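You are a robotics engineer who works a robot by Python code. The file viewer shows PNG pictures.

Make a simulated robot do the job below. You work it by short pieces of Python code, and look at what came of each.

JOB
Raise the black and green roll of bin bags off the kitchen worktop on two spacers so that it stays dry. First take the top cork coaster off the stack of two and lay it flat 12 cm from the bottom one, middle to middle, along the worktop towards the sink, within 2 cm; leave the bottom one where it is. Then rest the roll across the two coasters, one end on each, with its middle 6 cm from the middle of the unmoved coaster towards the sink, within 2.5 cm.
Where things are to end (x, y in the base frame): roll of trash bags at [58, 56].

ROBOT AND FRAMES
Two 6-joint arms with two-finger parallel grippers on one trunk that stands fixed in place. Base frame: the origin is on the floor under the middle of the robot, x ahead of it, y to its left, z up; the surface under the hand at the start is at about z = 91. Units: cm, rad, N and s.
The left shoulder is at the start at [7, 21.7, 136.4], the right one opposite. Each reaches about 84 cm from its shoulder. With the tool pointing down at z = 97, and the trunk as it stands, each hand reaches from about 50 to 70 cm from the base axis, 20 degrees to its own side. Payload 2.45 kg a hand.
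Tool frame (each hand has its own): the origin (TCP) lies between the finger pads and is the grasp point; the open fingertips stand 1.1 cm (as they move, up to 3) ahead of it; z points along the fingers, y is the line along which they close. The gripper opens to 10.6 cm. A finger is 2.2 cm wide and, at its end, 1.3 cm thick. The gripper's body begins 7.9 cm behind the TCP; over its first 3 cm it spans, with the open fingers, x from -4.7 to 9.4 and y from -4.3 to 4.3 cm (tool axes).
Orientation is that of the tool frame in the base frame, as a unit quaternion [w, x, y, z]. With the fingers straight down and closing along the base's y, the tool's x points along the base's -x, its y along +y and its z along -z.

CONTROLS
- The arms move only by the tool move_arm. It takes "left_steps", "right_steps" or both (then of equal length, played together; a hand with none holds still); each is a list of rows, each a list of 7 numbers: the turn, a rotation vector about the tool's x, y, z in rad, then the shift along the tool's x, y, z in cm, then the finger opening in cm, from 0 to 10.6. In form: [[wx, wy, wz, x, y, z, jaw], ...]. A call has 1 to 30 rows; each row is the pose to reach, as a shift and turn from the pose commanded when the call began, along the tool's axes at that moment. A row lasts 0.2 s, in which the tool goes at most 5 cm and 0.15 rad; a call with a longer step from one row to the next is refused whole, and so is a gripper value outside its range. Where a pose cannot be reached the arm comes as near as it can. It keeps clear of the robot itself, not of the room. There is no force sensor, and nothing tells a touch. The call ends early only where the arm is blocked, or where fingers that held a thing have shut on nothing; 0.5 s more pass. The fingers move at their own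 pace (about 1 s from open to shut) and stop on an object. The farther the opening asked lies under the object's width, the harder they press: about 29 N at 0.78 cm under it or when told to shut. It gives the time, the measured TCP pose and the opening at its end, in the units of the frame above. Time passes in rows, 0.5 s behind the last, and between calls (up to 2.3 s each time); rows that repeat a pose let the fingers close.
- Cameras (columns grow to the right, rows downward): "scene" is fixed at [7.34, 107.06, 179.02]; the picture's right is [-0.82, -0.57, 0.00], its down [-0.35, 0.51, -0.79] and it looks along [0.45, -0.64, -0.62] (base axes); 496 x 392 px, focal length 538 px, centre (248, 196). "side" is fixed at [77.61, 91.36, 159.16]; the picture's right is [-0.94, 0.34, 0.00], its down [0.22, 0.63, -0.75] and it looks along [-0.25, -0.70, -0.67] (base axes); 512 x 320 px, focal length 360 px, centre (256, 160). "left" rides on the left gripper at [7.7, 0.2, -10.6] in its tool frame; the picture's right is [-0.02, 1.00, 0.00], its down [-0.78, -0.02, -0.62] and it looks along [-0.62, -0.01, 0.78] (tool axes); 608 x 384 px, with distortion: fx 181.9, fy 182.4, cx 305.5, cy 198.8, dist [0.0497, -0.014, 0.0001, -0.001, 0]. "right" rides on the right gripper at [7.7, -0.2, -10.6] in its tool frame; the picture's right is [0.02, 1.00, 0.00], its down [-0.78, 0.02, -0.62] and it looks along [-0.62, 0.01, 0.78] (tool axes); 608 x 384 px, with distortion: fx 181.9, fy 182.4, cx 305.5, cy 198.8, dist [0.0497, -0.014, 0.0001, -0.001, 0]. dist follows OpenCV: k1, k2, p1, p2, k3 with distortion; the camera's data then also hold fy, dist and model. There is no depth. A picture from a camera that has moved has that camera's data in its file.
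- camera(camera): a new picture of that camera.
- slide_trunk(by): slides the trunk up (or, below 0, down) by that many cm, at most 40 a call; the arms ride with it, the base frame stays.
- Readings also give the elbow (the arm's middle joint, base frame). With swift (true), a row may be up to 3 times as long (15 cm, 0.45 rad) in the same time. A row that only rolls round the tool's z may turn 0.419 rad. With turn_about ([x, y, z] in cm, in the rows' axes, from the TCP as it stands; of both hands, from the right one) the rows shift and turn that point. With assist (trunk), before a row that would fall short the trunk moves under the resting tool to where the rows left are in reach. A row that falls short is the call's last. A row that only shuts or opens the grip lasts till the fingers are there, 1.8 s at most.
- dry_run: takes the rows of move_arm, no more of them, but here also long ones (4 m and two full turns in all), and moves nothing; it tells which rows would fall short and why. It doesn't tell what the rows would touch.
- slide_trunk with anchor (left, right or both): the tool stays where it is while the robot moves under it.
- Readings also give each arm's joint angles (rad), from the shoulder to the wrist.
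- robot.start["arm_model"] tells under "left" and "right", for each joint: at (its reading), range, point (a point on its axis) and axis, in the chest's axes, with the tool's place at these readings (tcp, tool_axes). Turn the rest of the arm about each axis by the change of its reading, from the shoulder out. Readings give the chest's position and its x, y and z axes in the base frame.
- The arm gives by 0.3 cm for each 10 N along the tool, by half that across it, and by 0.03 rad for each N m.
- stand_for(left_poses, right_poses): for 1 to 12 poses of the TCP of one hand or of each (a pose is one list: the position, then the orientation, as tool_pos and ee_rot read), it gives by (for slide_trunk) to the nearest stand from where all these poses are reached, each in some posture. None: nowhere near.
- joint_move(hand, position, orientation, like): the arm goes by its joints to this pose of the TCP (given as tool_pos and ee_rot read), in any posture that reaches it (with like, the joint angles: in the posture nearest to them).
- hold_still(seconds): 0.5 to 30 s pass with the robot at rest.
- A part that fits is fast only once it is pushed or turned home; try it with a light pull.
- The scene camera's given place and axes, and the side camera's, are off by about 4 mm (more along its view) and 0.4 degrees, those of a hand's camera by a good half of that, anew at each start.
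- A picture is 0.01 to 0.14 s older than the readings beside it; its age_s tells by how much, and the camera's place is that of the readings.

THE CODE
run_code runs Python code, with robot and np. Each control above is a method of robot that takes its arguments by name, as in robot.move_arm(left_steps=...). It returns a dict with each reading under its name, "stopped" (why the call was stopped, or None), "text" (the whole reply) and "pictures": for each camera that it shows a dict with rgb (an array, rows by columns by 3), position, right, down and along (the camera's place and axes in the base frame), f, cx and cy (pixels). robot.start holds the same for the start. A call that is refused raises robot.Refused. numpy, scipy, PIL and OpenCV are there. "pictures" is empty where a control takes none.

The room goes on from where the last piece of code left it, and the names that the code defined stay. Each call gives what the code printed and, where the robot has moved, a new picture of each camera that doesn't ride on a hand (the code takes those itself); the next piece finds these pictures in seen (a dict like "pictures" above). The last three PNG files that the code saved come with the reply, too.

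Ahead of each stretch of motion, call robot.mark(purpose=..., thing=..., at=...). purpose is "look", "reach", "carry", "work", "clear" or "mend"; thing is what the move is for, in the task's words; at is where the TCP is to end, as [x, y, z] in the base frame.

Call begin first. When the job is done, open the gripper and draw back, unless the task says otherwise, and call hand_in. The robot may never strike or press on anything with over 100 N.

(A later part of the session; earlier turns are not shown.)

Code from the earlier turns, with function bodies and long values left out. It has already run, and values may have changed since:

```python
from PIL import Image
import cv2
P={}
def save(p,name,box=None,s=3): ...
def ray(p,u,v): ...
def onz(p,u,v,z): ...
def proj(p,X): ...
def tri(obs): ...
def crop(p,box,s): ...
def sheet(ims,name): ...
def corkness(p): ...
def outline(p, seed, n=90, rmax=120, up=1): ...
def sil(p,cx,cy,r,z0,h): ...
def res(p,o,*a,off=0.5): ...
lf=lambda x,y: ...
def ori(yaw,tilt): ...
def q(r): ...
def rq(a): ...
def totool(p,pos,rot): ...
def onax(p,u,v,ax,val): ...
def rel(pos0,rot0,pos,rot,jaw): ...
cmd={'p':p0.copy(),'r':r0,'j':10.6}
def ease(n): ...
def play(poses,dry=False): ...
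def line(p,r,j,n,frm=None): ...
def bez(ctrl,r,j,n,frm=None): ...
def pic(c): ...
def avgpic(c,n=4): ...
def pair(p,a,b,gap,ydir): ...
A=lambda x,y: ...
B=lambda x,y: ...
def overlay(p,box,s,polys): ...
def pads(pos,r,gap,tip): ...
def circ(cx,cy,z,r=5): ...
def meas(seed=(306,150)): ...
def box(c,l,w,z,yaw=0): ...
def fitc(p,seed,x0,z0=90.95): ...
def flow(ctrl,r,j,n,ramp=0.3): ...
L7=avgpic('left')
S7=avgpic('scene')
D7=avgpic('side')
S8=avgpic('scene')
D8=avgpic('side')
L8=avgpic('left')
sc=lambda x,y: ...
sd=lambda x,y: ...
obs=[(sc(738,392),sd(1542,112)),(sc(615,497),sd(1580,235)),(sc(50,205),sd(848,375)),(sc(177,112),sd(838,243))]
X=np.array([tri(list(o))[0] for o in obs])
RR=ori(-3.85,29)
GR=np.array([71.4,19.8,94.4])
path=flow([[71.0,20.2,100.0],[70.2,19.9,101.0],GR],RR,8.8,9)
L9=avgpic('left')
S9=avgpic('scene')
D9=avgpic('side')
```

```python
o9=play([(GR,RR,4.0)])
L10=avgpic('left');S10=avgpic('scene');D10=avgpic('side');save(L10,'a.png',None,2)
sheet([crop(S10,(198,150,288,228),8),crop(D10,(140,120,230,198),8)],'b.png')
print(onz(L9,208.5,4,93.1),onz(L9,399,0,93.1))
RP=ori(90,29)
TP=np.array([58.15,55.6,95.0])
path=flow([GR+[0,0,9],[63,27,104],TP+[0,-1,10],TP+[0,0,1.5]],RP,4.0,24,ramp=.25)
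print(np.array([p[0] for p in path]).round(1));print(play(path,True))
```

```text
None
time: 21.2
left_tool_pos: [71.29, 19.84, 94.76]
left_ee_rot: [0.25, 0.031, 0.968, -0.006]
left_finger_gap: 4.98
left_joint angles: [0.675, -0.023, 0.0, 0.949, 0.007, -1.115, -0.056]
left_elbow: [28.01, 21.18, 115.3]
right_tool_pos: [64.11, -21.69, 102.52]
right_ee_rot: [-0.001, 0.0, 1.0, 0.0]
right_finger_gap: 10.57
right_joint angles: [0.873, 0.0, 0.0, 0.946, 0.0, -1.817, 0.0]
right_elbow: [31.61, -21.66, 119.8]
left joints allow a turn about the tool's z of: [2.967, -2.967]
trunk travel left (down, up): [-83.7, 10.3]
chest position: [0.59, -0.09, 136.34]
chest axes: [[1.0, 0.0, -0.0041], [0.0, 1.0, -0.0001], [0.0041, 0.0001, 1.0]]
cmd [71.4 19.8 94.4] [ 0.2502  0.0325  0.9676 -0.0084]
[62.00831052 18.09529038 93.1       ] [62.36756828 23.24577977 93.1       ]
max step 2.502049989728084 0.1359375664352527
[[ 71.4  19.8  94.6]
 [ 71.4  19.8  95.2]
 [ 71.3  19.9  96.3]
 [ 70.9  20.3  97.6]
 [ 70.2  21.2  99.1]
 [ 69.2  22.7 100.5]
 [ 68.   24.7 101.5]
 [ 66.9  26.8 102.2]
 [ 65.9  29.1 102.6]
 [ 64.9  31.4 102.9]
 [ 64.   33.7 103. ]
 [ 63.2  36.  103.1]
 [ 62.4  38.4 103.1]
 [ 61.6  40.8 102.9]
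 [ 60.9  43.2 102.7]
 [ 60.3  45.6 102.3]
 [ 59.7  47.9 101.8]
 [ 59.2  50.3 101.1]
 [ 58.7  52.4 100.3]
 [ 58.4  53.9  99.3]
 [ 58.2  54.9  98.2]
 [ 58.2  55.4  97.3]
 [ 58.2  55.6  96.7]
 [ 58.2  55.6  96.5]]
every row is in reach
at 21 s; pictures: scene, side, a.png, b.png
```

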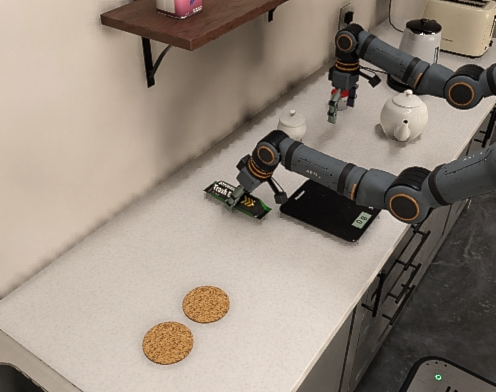

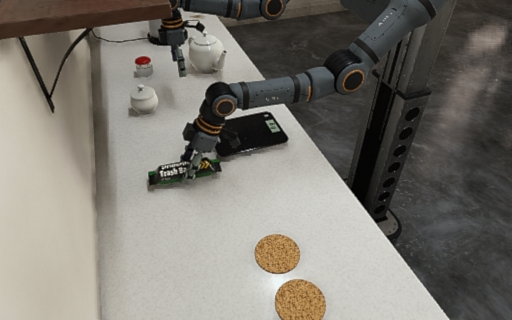

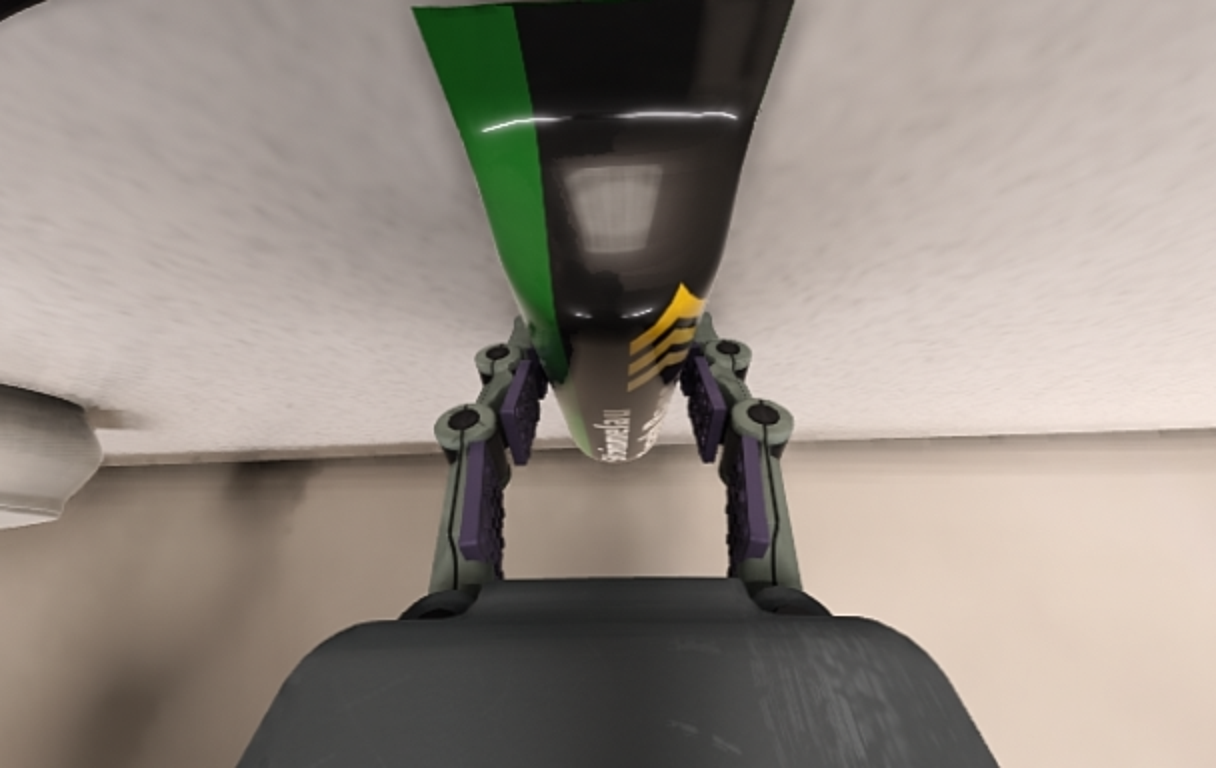

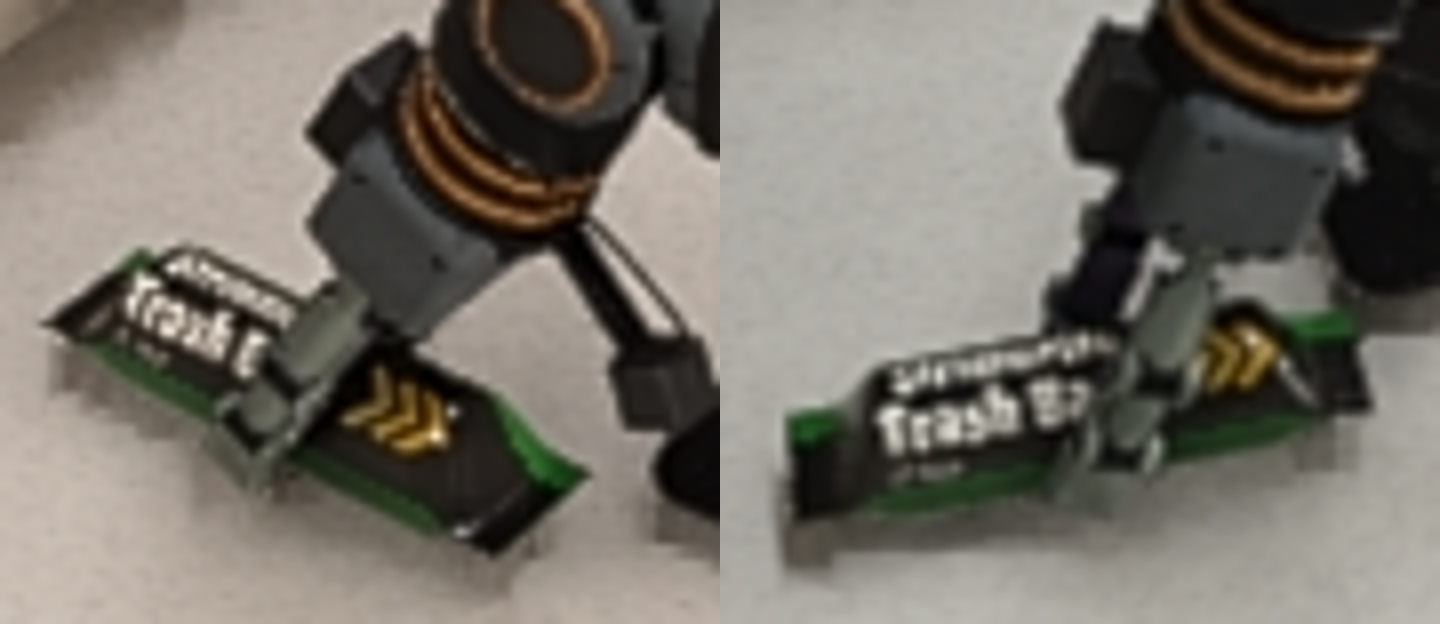

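```python
robot.mark(purpose='carry',thing='roll of bin bags',at=[58.1,55.6,95.3])
o10=play(path)
L11=avgpic('left');S11=avgpic('scene');D11=avgpic('side');save(L11,'a.png',None,2)
sheet([crop(S11,(135,265,245,370),8),crop(D11,(240,215,335,320),8)],'b.png')
```

```text
None
time: 27.3
left_tool_pos: [57.83, 55.72, 96.53]
left_ee_rot: [-0.176, 0.686, -0.684, -0.175]
left_finger_gap: 4.98
left_joint angles: [0.709, 0.45, 0.0, 0.834, -0.143, -1.445, 1.302]
left_elbow: [26.77, 34.54, 118.0]
right_tool_pos: [64.13, -21.48, 102.6]
right_ee_rot: [-0.001, 0.0, 1.0, -0.001]
right_finger_gap: 10.57
right_joint angles: [0.873, 0.0, 0.0, 0.946, 0.0, -1.817, 0.0]
right_elbow: [31.64, -21.77, 119.51]
left joints allow a turn about the tool's z of: [4.189, -1.571]
trunk travel left (down, up): [-83.7, 10.3]
chest position: [0.5, 0.2, 136.41]
chest axes: [[1.0, 0.0, -0.0043], [0.0, 1.0, -0.0012], [0.0043, 0.0012, 1.0]]
cmd [58.15 55.6  96.5 ] [ 0.177  -0.6846  0.6846  0.177 ]
at 27 s; pictures: scene, side, a.png, b.png
```

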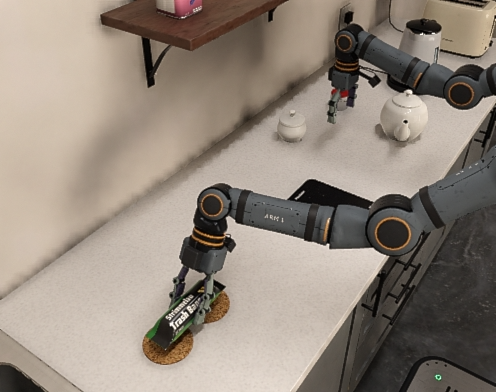

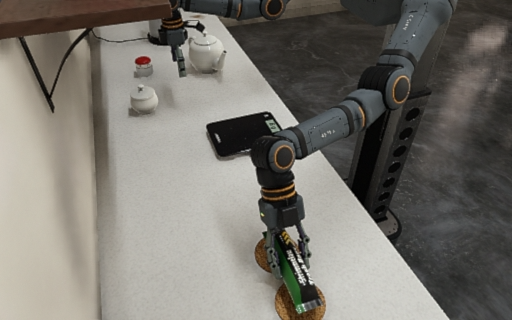

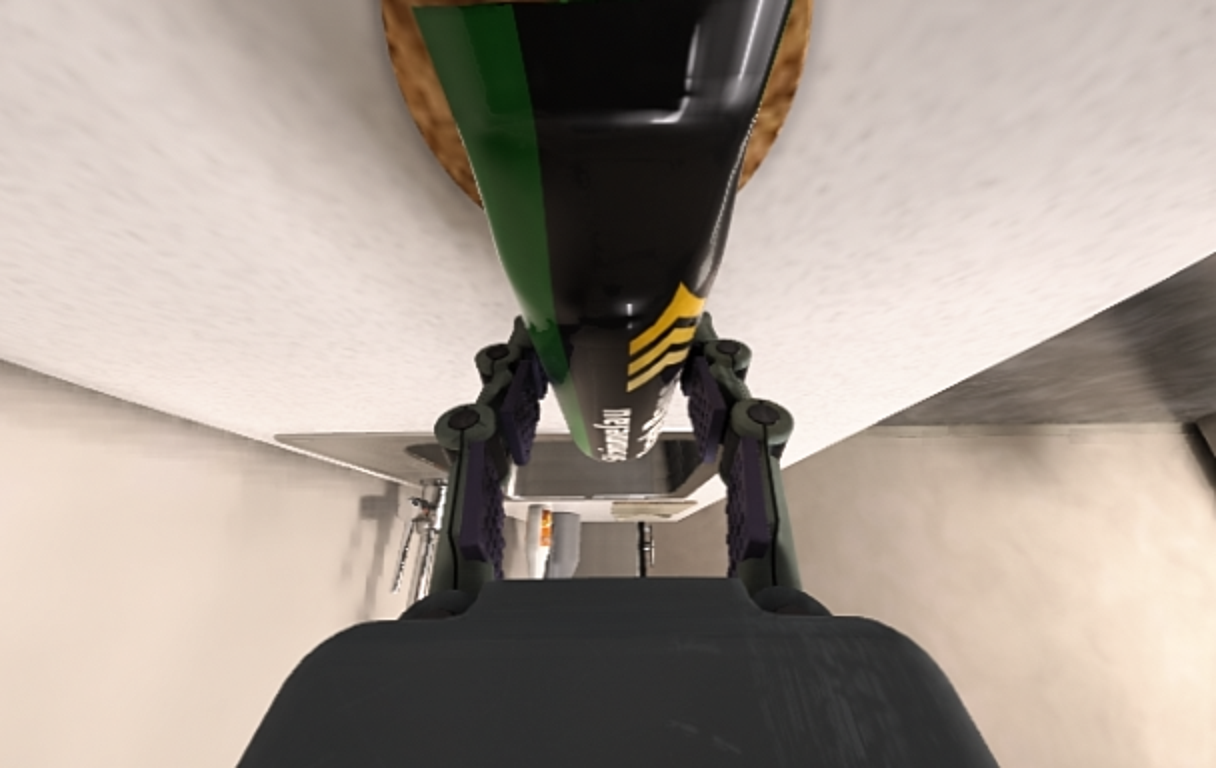

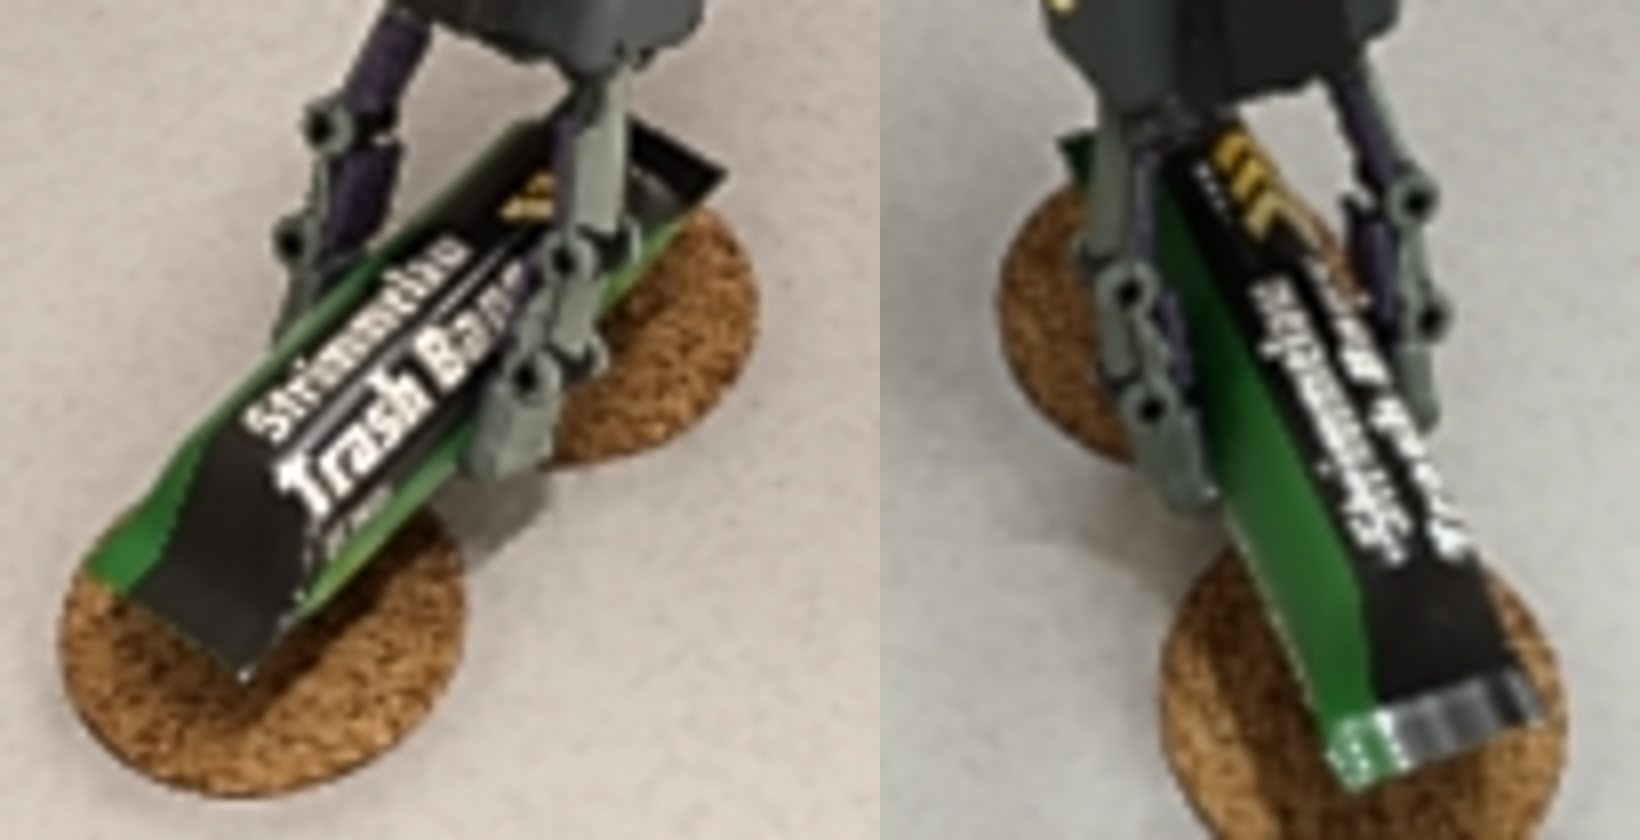

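```python
a=(onz(S11,135+727/8,265+173/8,94.87)+onz(S11,135+83/8,265+568/8,94.87))/2
b=(onz(D11,240+(1057-880)/8,215+140/8,94.87)+onz(D11,240+(1545-880)/8,215+715/8,94.87))/2
ea=a[:2]-[57.395,56.67];eb=b[:2]-[57.975,56.33];print(ea,eb)
e=(ea+eb)/2
assert np.linalg.norm(e)<0.8
TP=cmd['p']+[-e[0],-e[1],-1.3]
o11=play(line(TP,RP,4.0,4))
L12=avgpic('left');S12=avgpic('scene');D12=avgpic('side');save(L12,'a.png',None,2)
sheet([crop(S12,(135,265,245,370),8),crop(D12,(240,215,335,320),8)],'b.png')
```

```text
[-0.08399844 -0.23580861] [-0.32384044 -0.2877973 ]
None
time: 28.5
left_tool_pos: [58.15, 56.01, 95.32]
left_ee_rot: [-0.176, 0.686, -0.684, -0.175]
left_finger_gap: 4.98
left_joint angles: [0.742, 0.44, 0.0, 0.744, -0.162, -1.386, 1.309]
left_elbow: [27.63, 34.39, 118.53]
right_tool_pos: [64.13, -21.48, 102.6]
right_ee_rot: [-0.001, 0.0, 1.0, -0.001]
right_finger_gap: 10.57
right_joint angles: [0.873, 0.0, 0.0, 0.946, 0.0, -1.817, 0.0]
right_elbow: [31.57, -21.68, 119.43]
left joints allow a turn about the tool's z of: [4.189, -1.571]
trunk travel left (down, up): [-83.7, 10.3]
chest position: [0.51, 0.21, 136.41]
chest axes: [[1.0, 0.0, -0.0043], [0.0, 1.0, -0.0012], [0.0043, 0.0012, 1.0]]
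cmd [58.35 55.86 95.2 ] [ 0.177  -0.6846  0.6846  0.177 ]
at 29 s; pictures: scene, side, a.png, b.png
```

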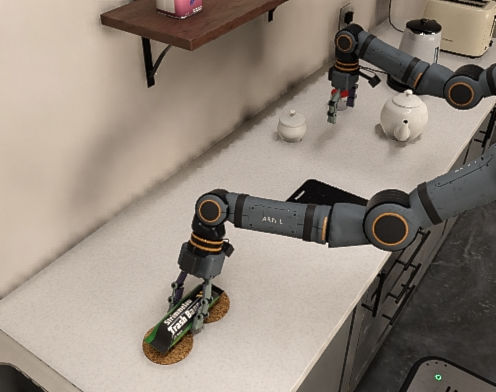

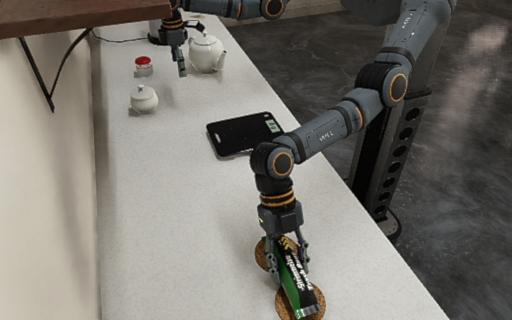

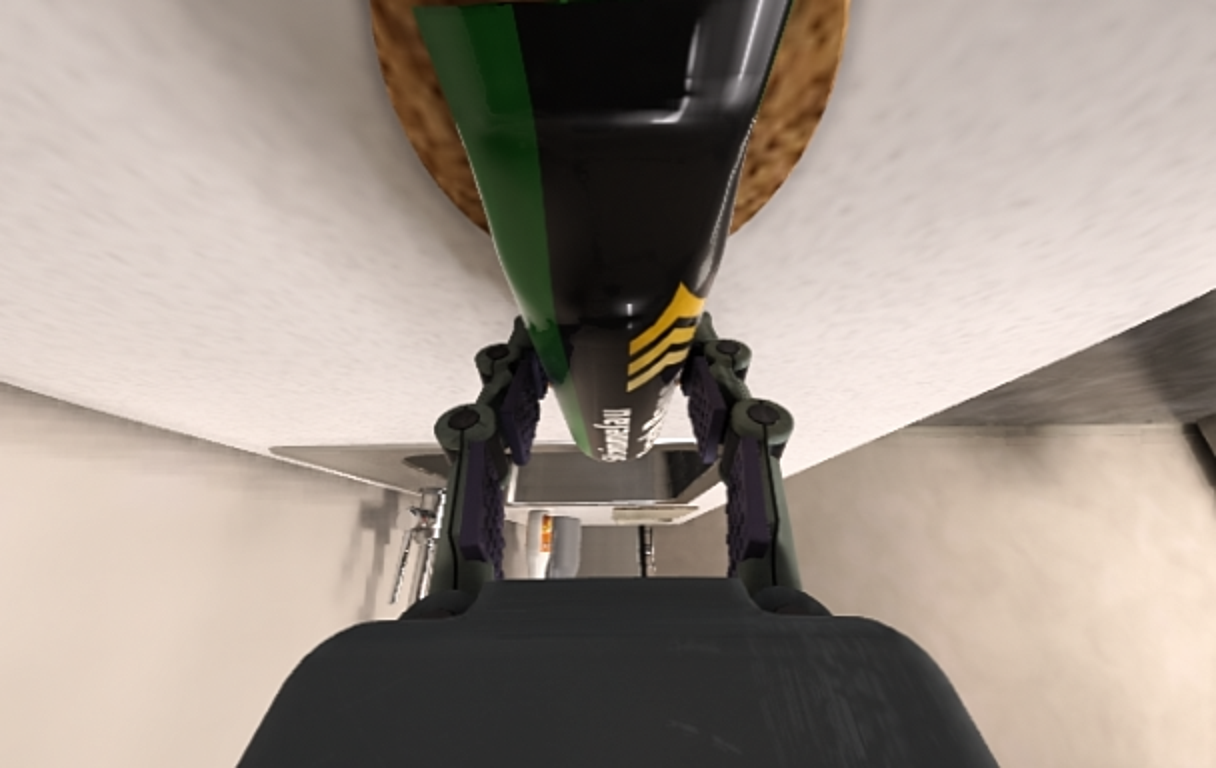

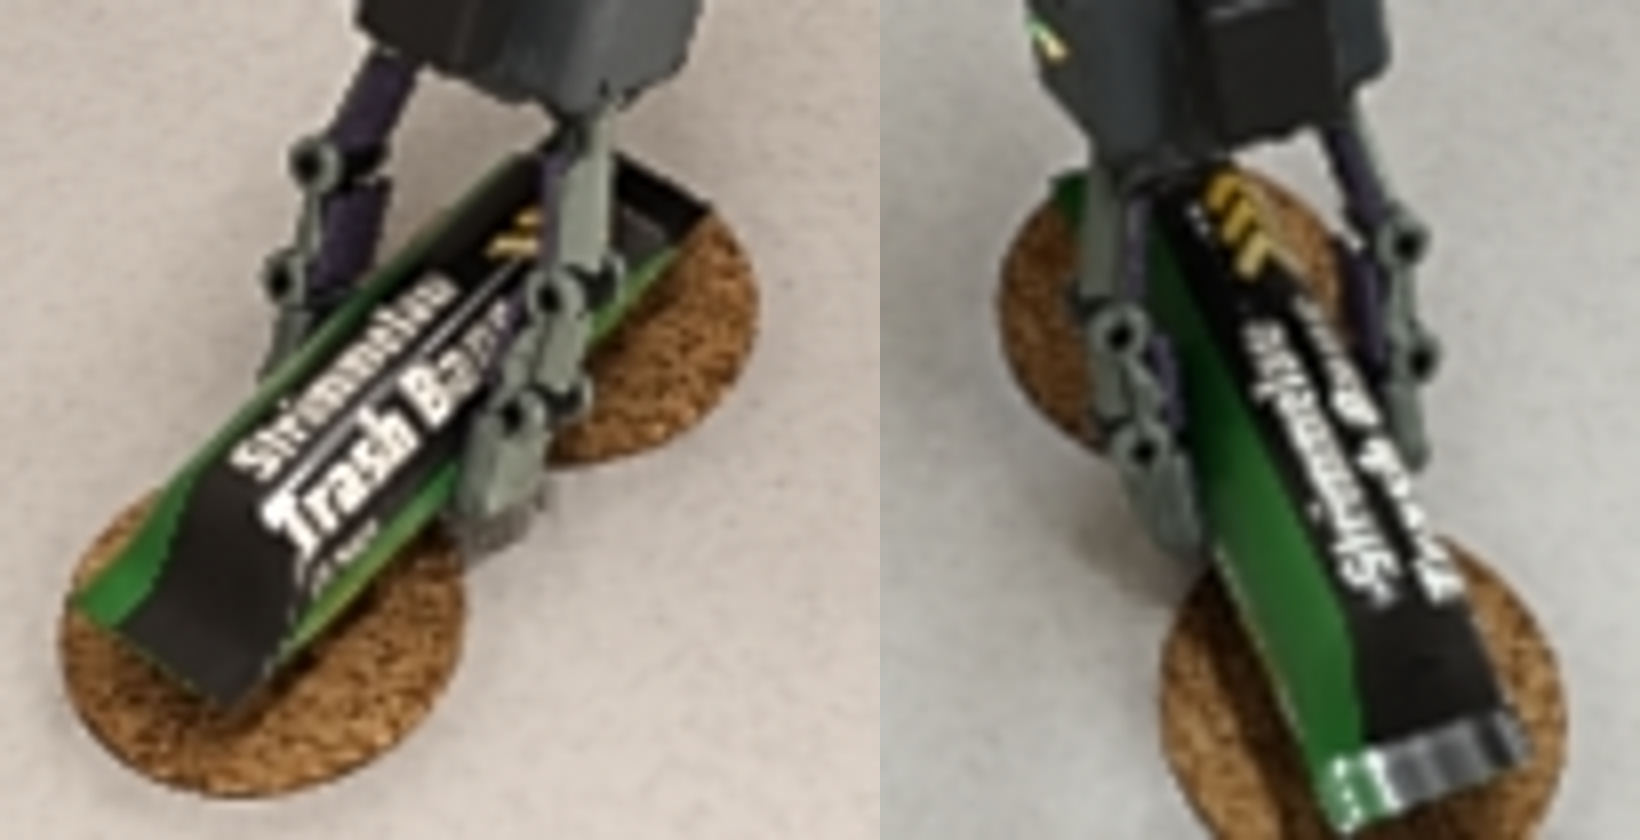

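```python
end=TP+[-1,-9,14]
robot.mark(purpose='clear',thing='roll of bin bags',at=[float(v) for v in end])
ret=[(p,r,8.8) for p,r,j in flow([TP+[0,-2.5,7],end],RP,8.8,8)]
path=[(TP,RP,8.8)]+ret
print(play(path,True))
o12=play(path)
L13=avgpic('left');S13=avgpic('scene');D13=avgpic('side');save(L13,'a.png',None,2)
sheet([crop(S13,(135,265,245,370),8),crop(D13,(240,215,335,320),8)],'b.png')
```

```text
max step 2.9633158558211417 3.608224830031758e-16
every row is in reach
None
time: 32.2
left_tool_pos: [57.17, 47.01, 109.24]
left_ee_rot: [-0.179, 0.686, -0.684, -0.174]
left_finger_gap: 8.79
left_joint angles: [0.679, 0.375, 0.0, 1.339, -0.213, -1.918, 1.265]
left_elbow: [26.6, 32.53, 116.76]
right_tool_pos: [64.15, -21.55, 102.48]
right_ee_rot: [-0.001, 0.0, 1.0, 0.0]
right_finger_gap: 10.57
right_joint angles: [0.873, 0.0, 0.0, 0.944, 0.0, -1.815, 0.0]
right_elbow: [31.61, -21.54, 119.65]
left joints allow a turn about the tool's z of: [4.189, -1.745]
trunk travel left (down, up): [-83.7, 10.3]
chest position: [0.55, 0.11, 136.28]
chest axes: [[1.0, 0.0, -0.0039], [0.0, 1.0, -0.0007], [0.0039, 0.0007, 1.0]]
cmd [ 57.35  46.86 109.2 ] [ 0.177  -0.6846  0.6846  0.177 ]
at 32 s; pictures: scene, side, a.png, b.png
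```

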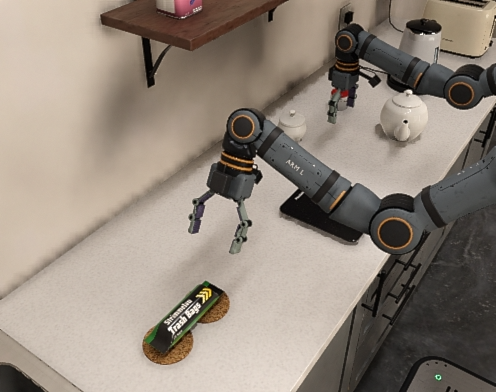

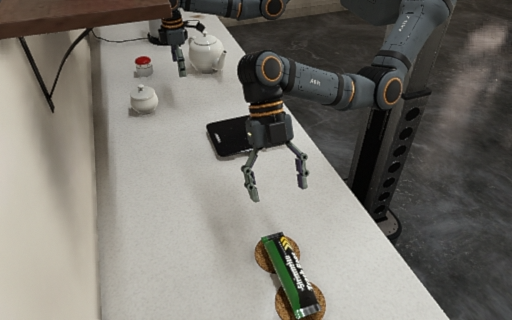

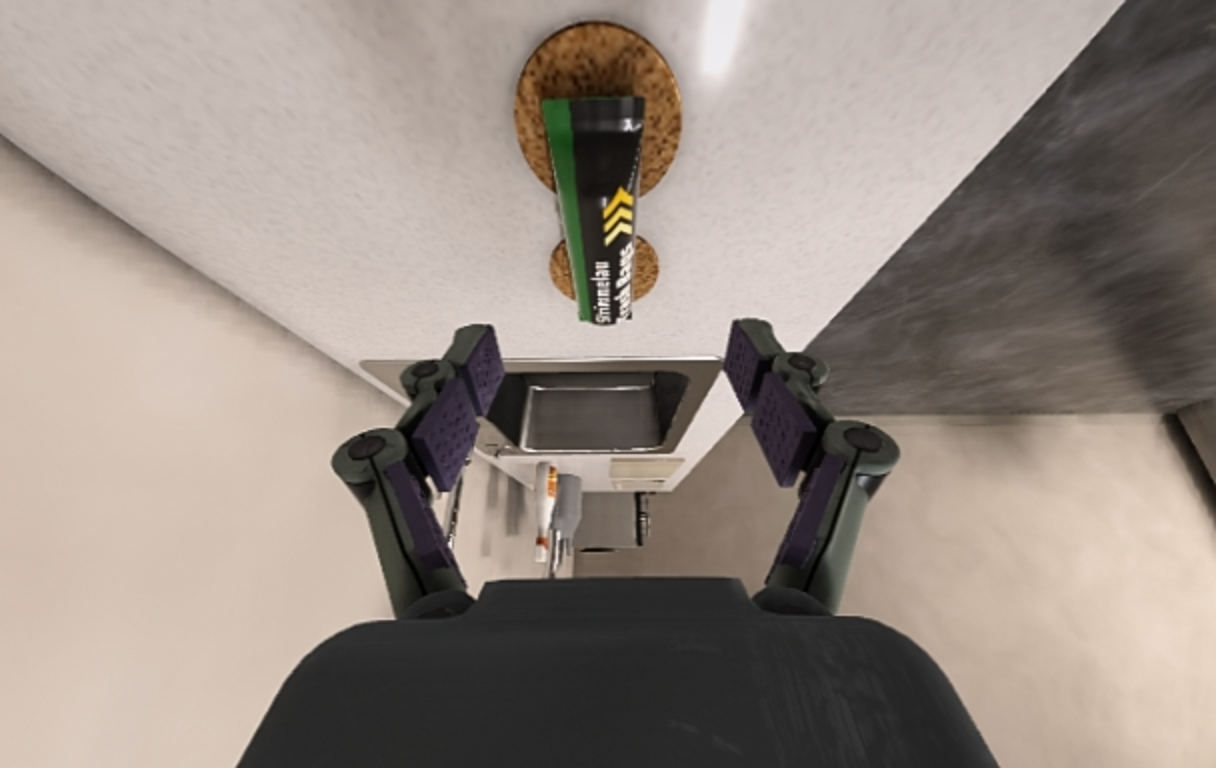

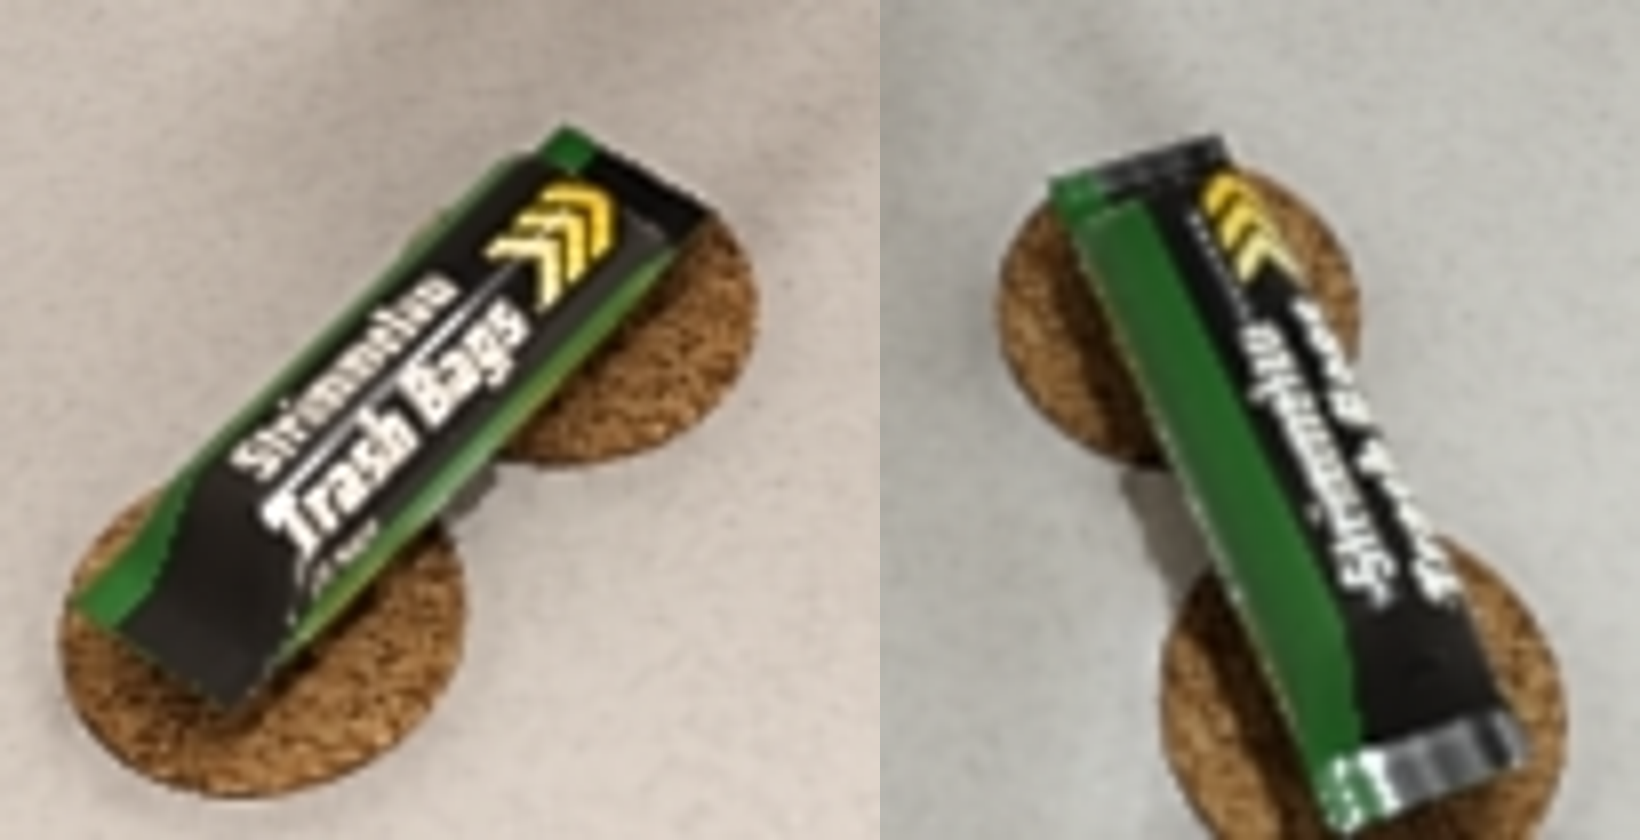

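```python
a=np.mean([onz(S13,135+x/8,265+y/8,93.6) for x,y in[(567,122),(713,210),(228,718),(68,603)]],0)
b=np.mean([onz(D13,240+(x-880)/8,215+y/8,93.6) for x,y in[(1047,180),(1222,135),(1533,758),(1340,835)]],0)
print(a,a[:2]-[57.35,50.73],b,b[:2]-[57.94,50.31])
S14=avgpic('scene');D14=avgpic('side')
sheet([overlay(S14,(135,265,245,370),8,[(circ(57.35,50.73,91.2),(0,0,255)),(circ(57.44,62.61,91.2),(0,0,255))]),overlay(D14,(240,215,335,320),8,[(circ(57.94,50.31,91.2),(0,0,255)),(circ(58.01,62.35,91.2),(0,0,255))])],'a.png')
```

```text
[57.56182174 56.76372392 93.6       ] [0.21182174 6.03372392] [57.9620809  56.43470531 93.6       ] [0.0220809  6.12470531]
at 32 s; pictures: a.png
```

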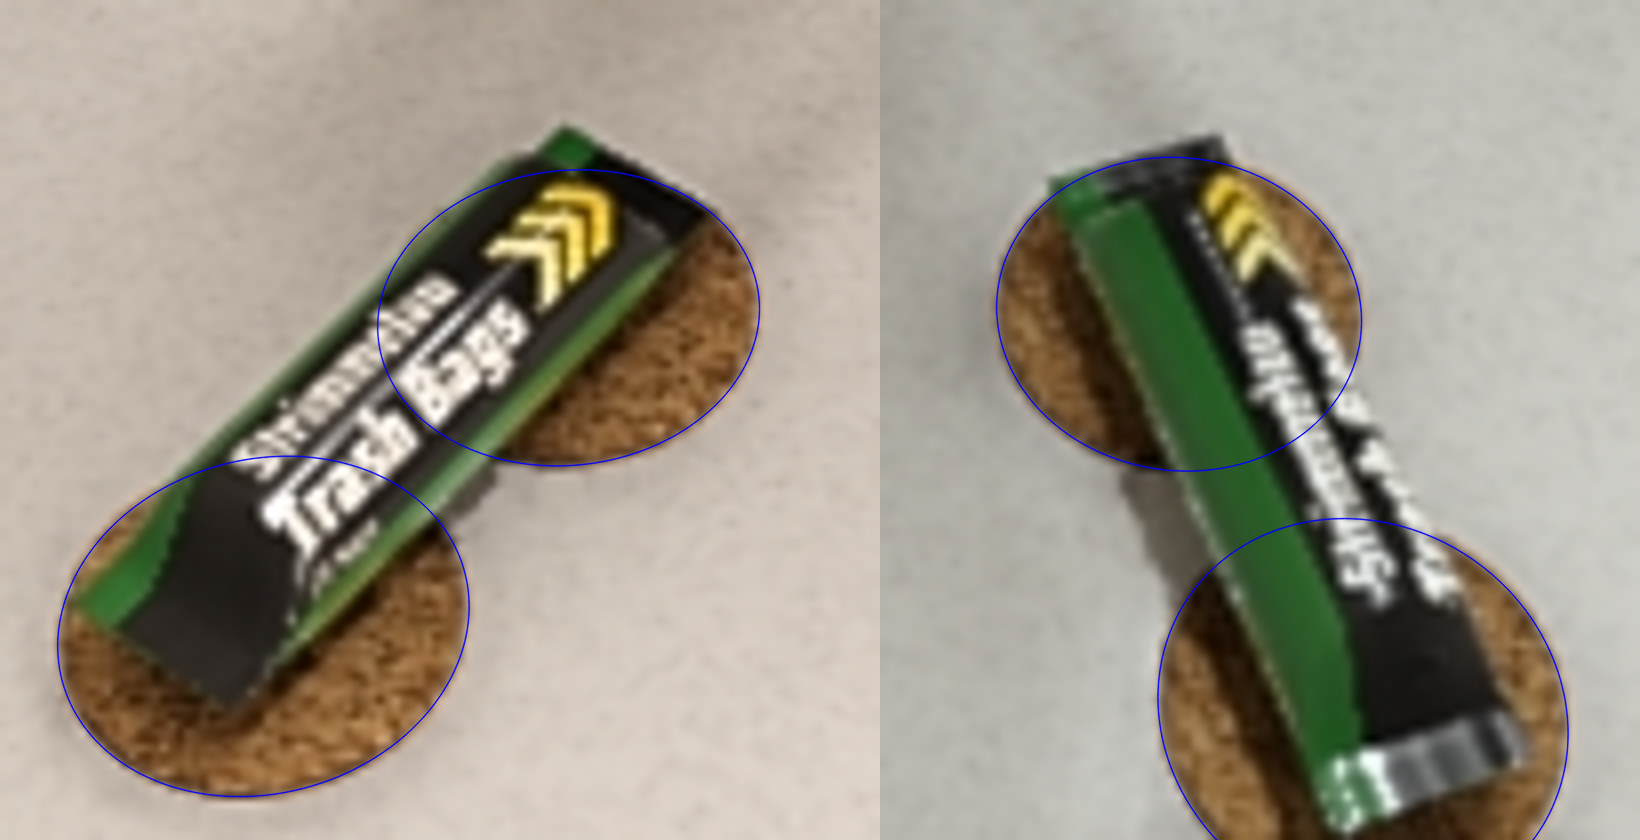

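Request:
hand_in()

```text
Handed in.
```

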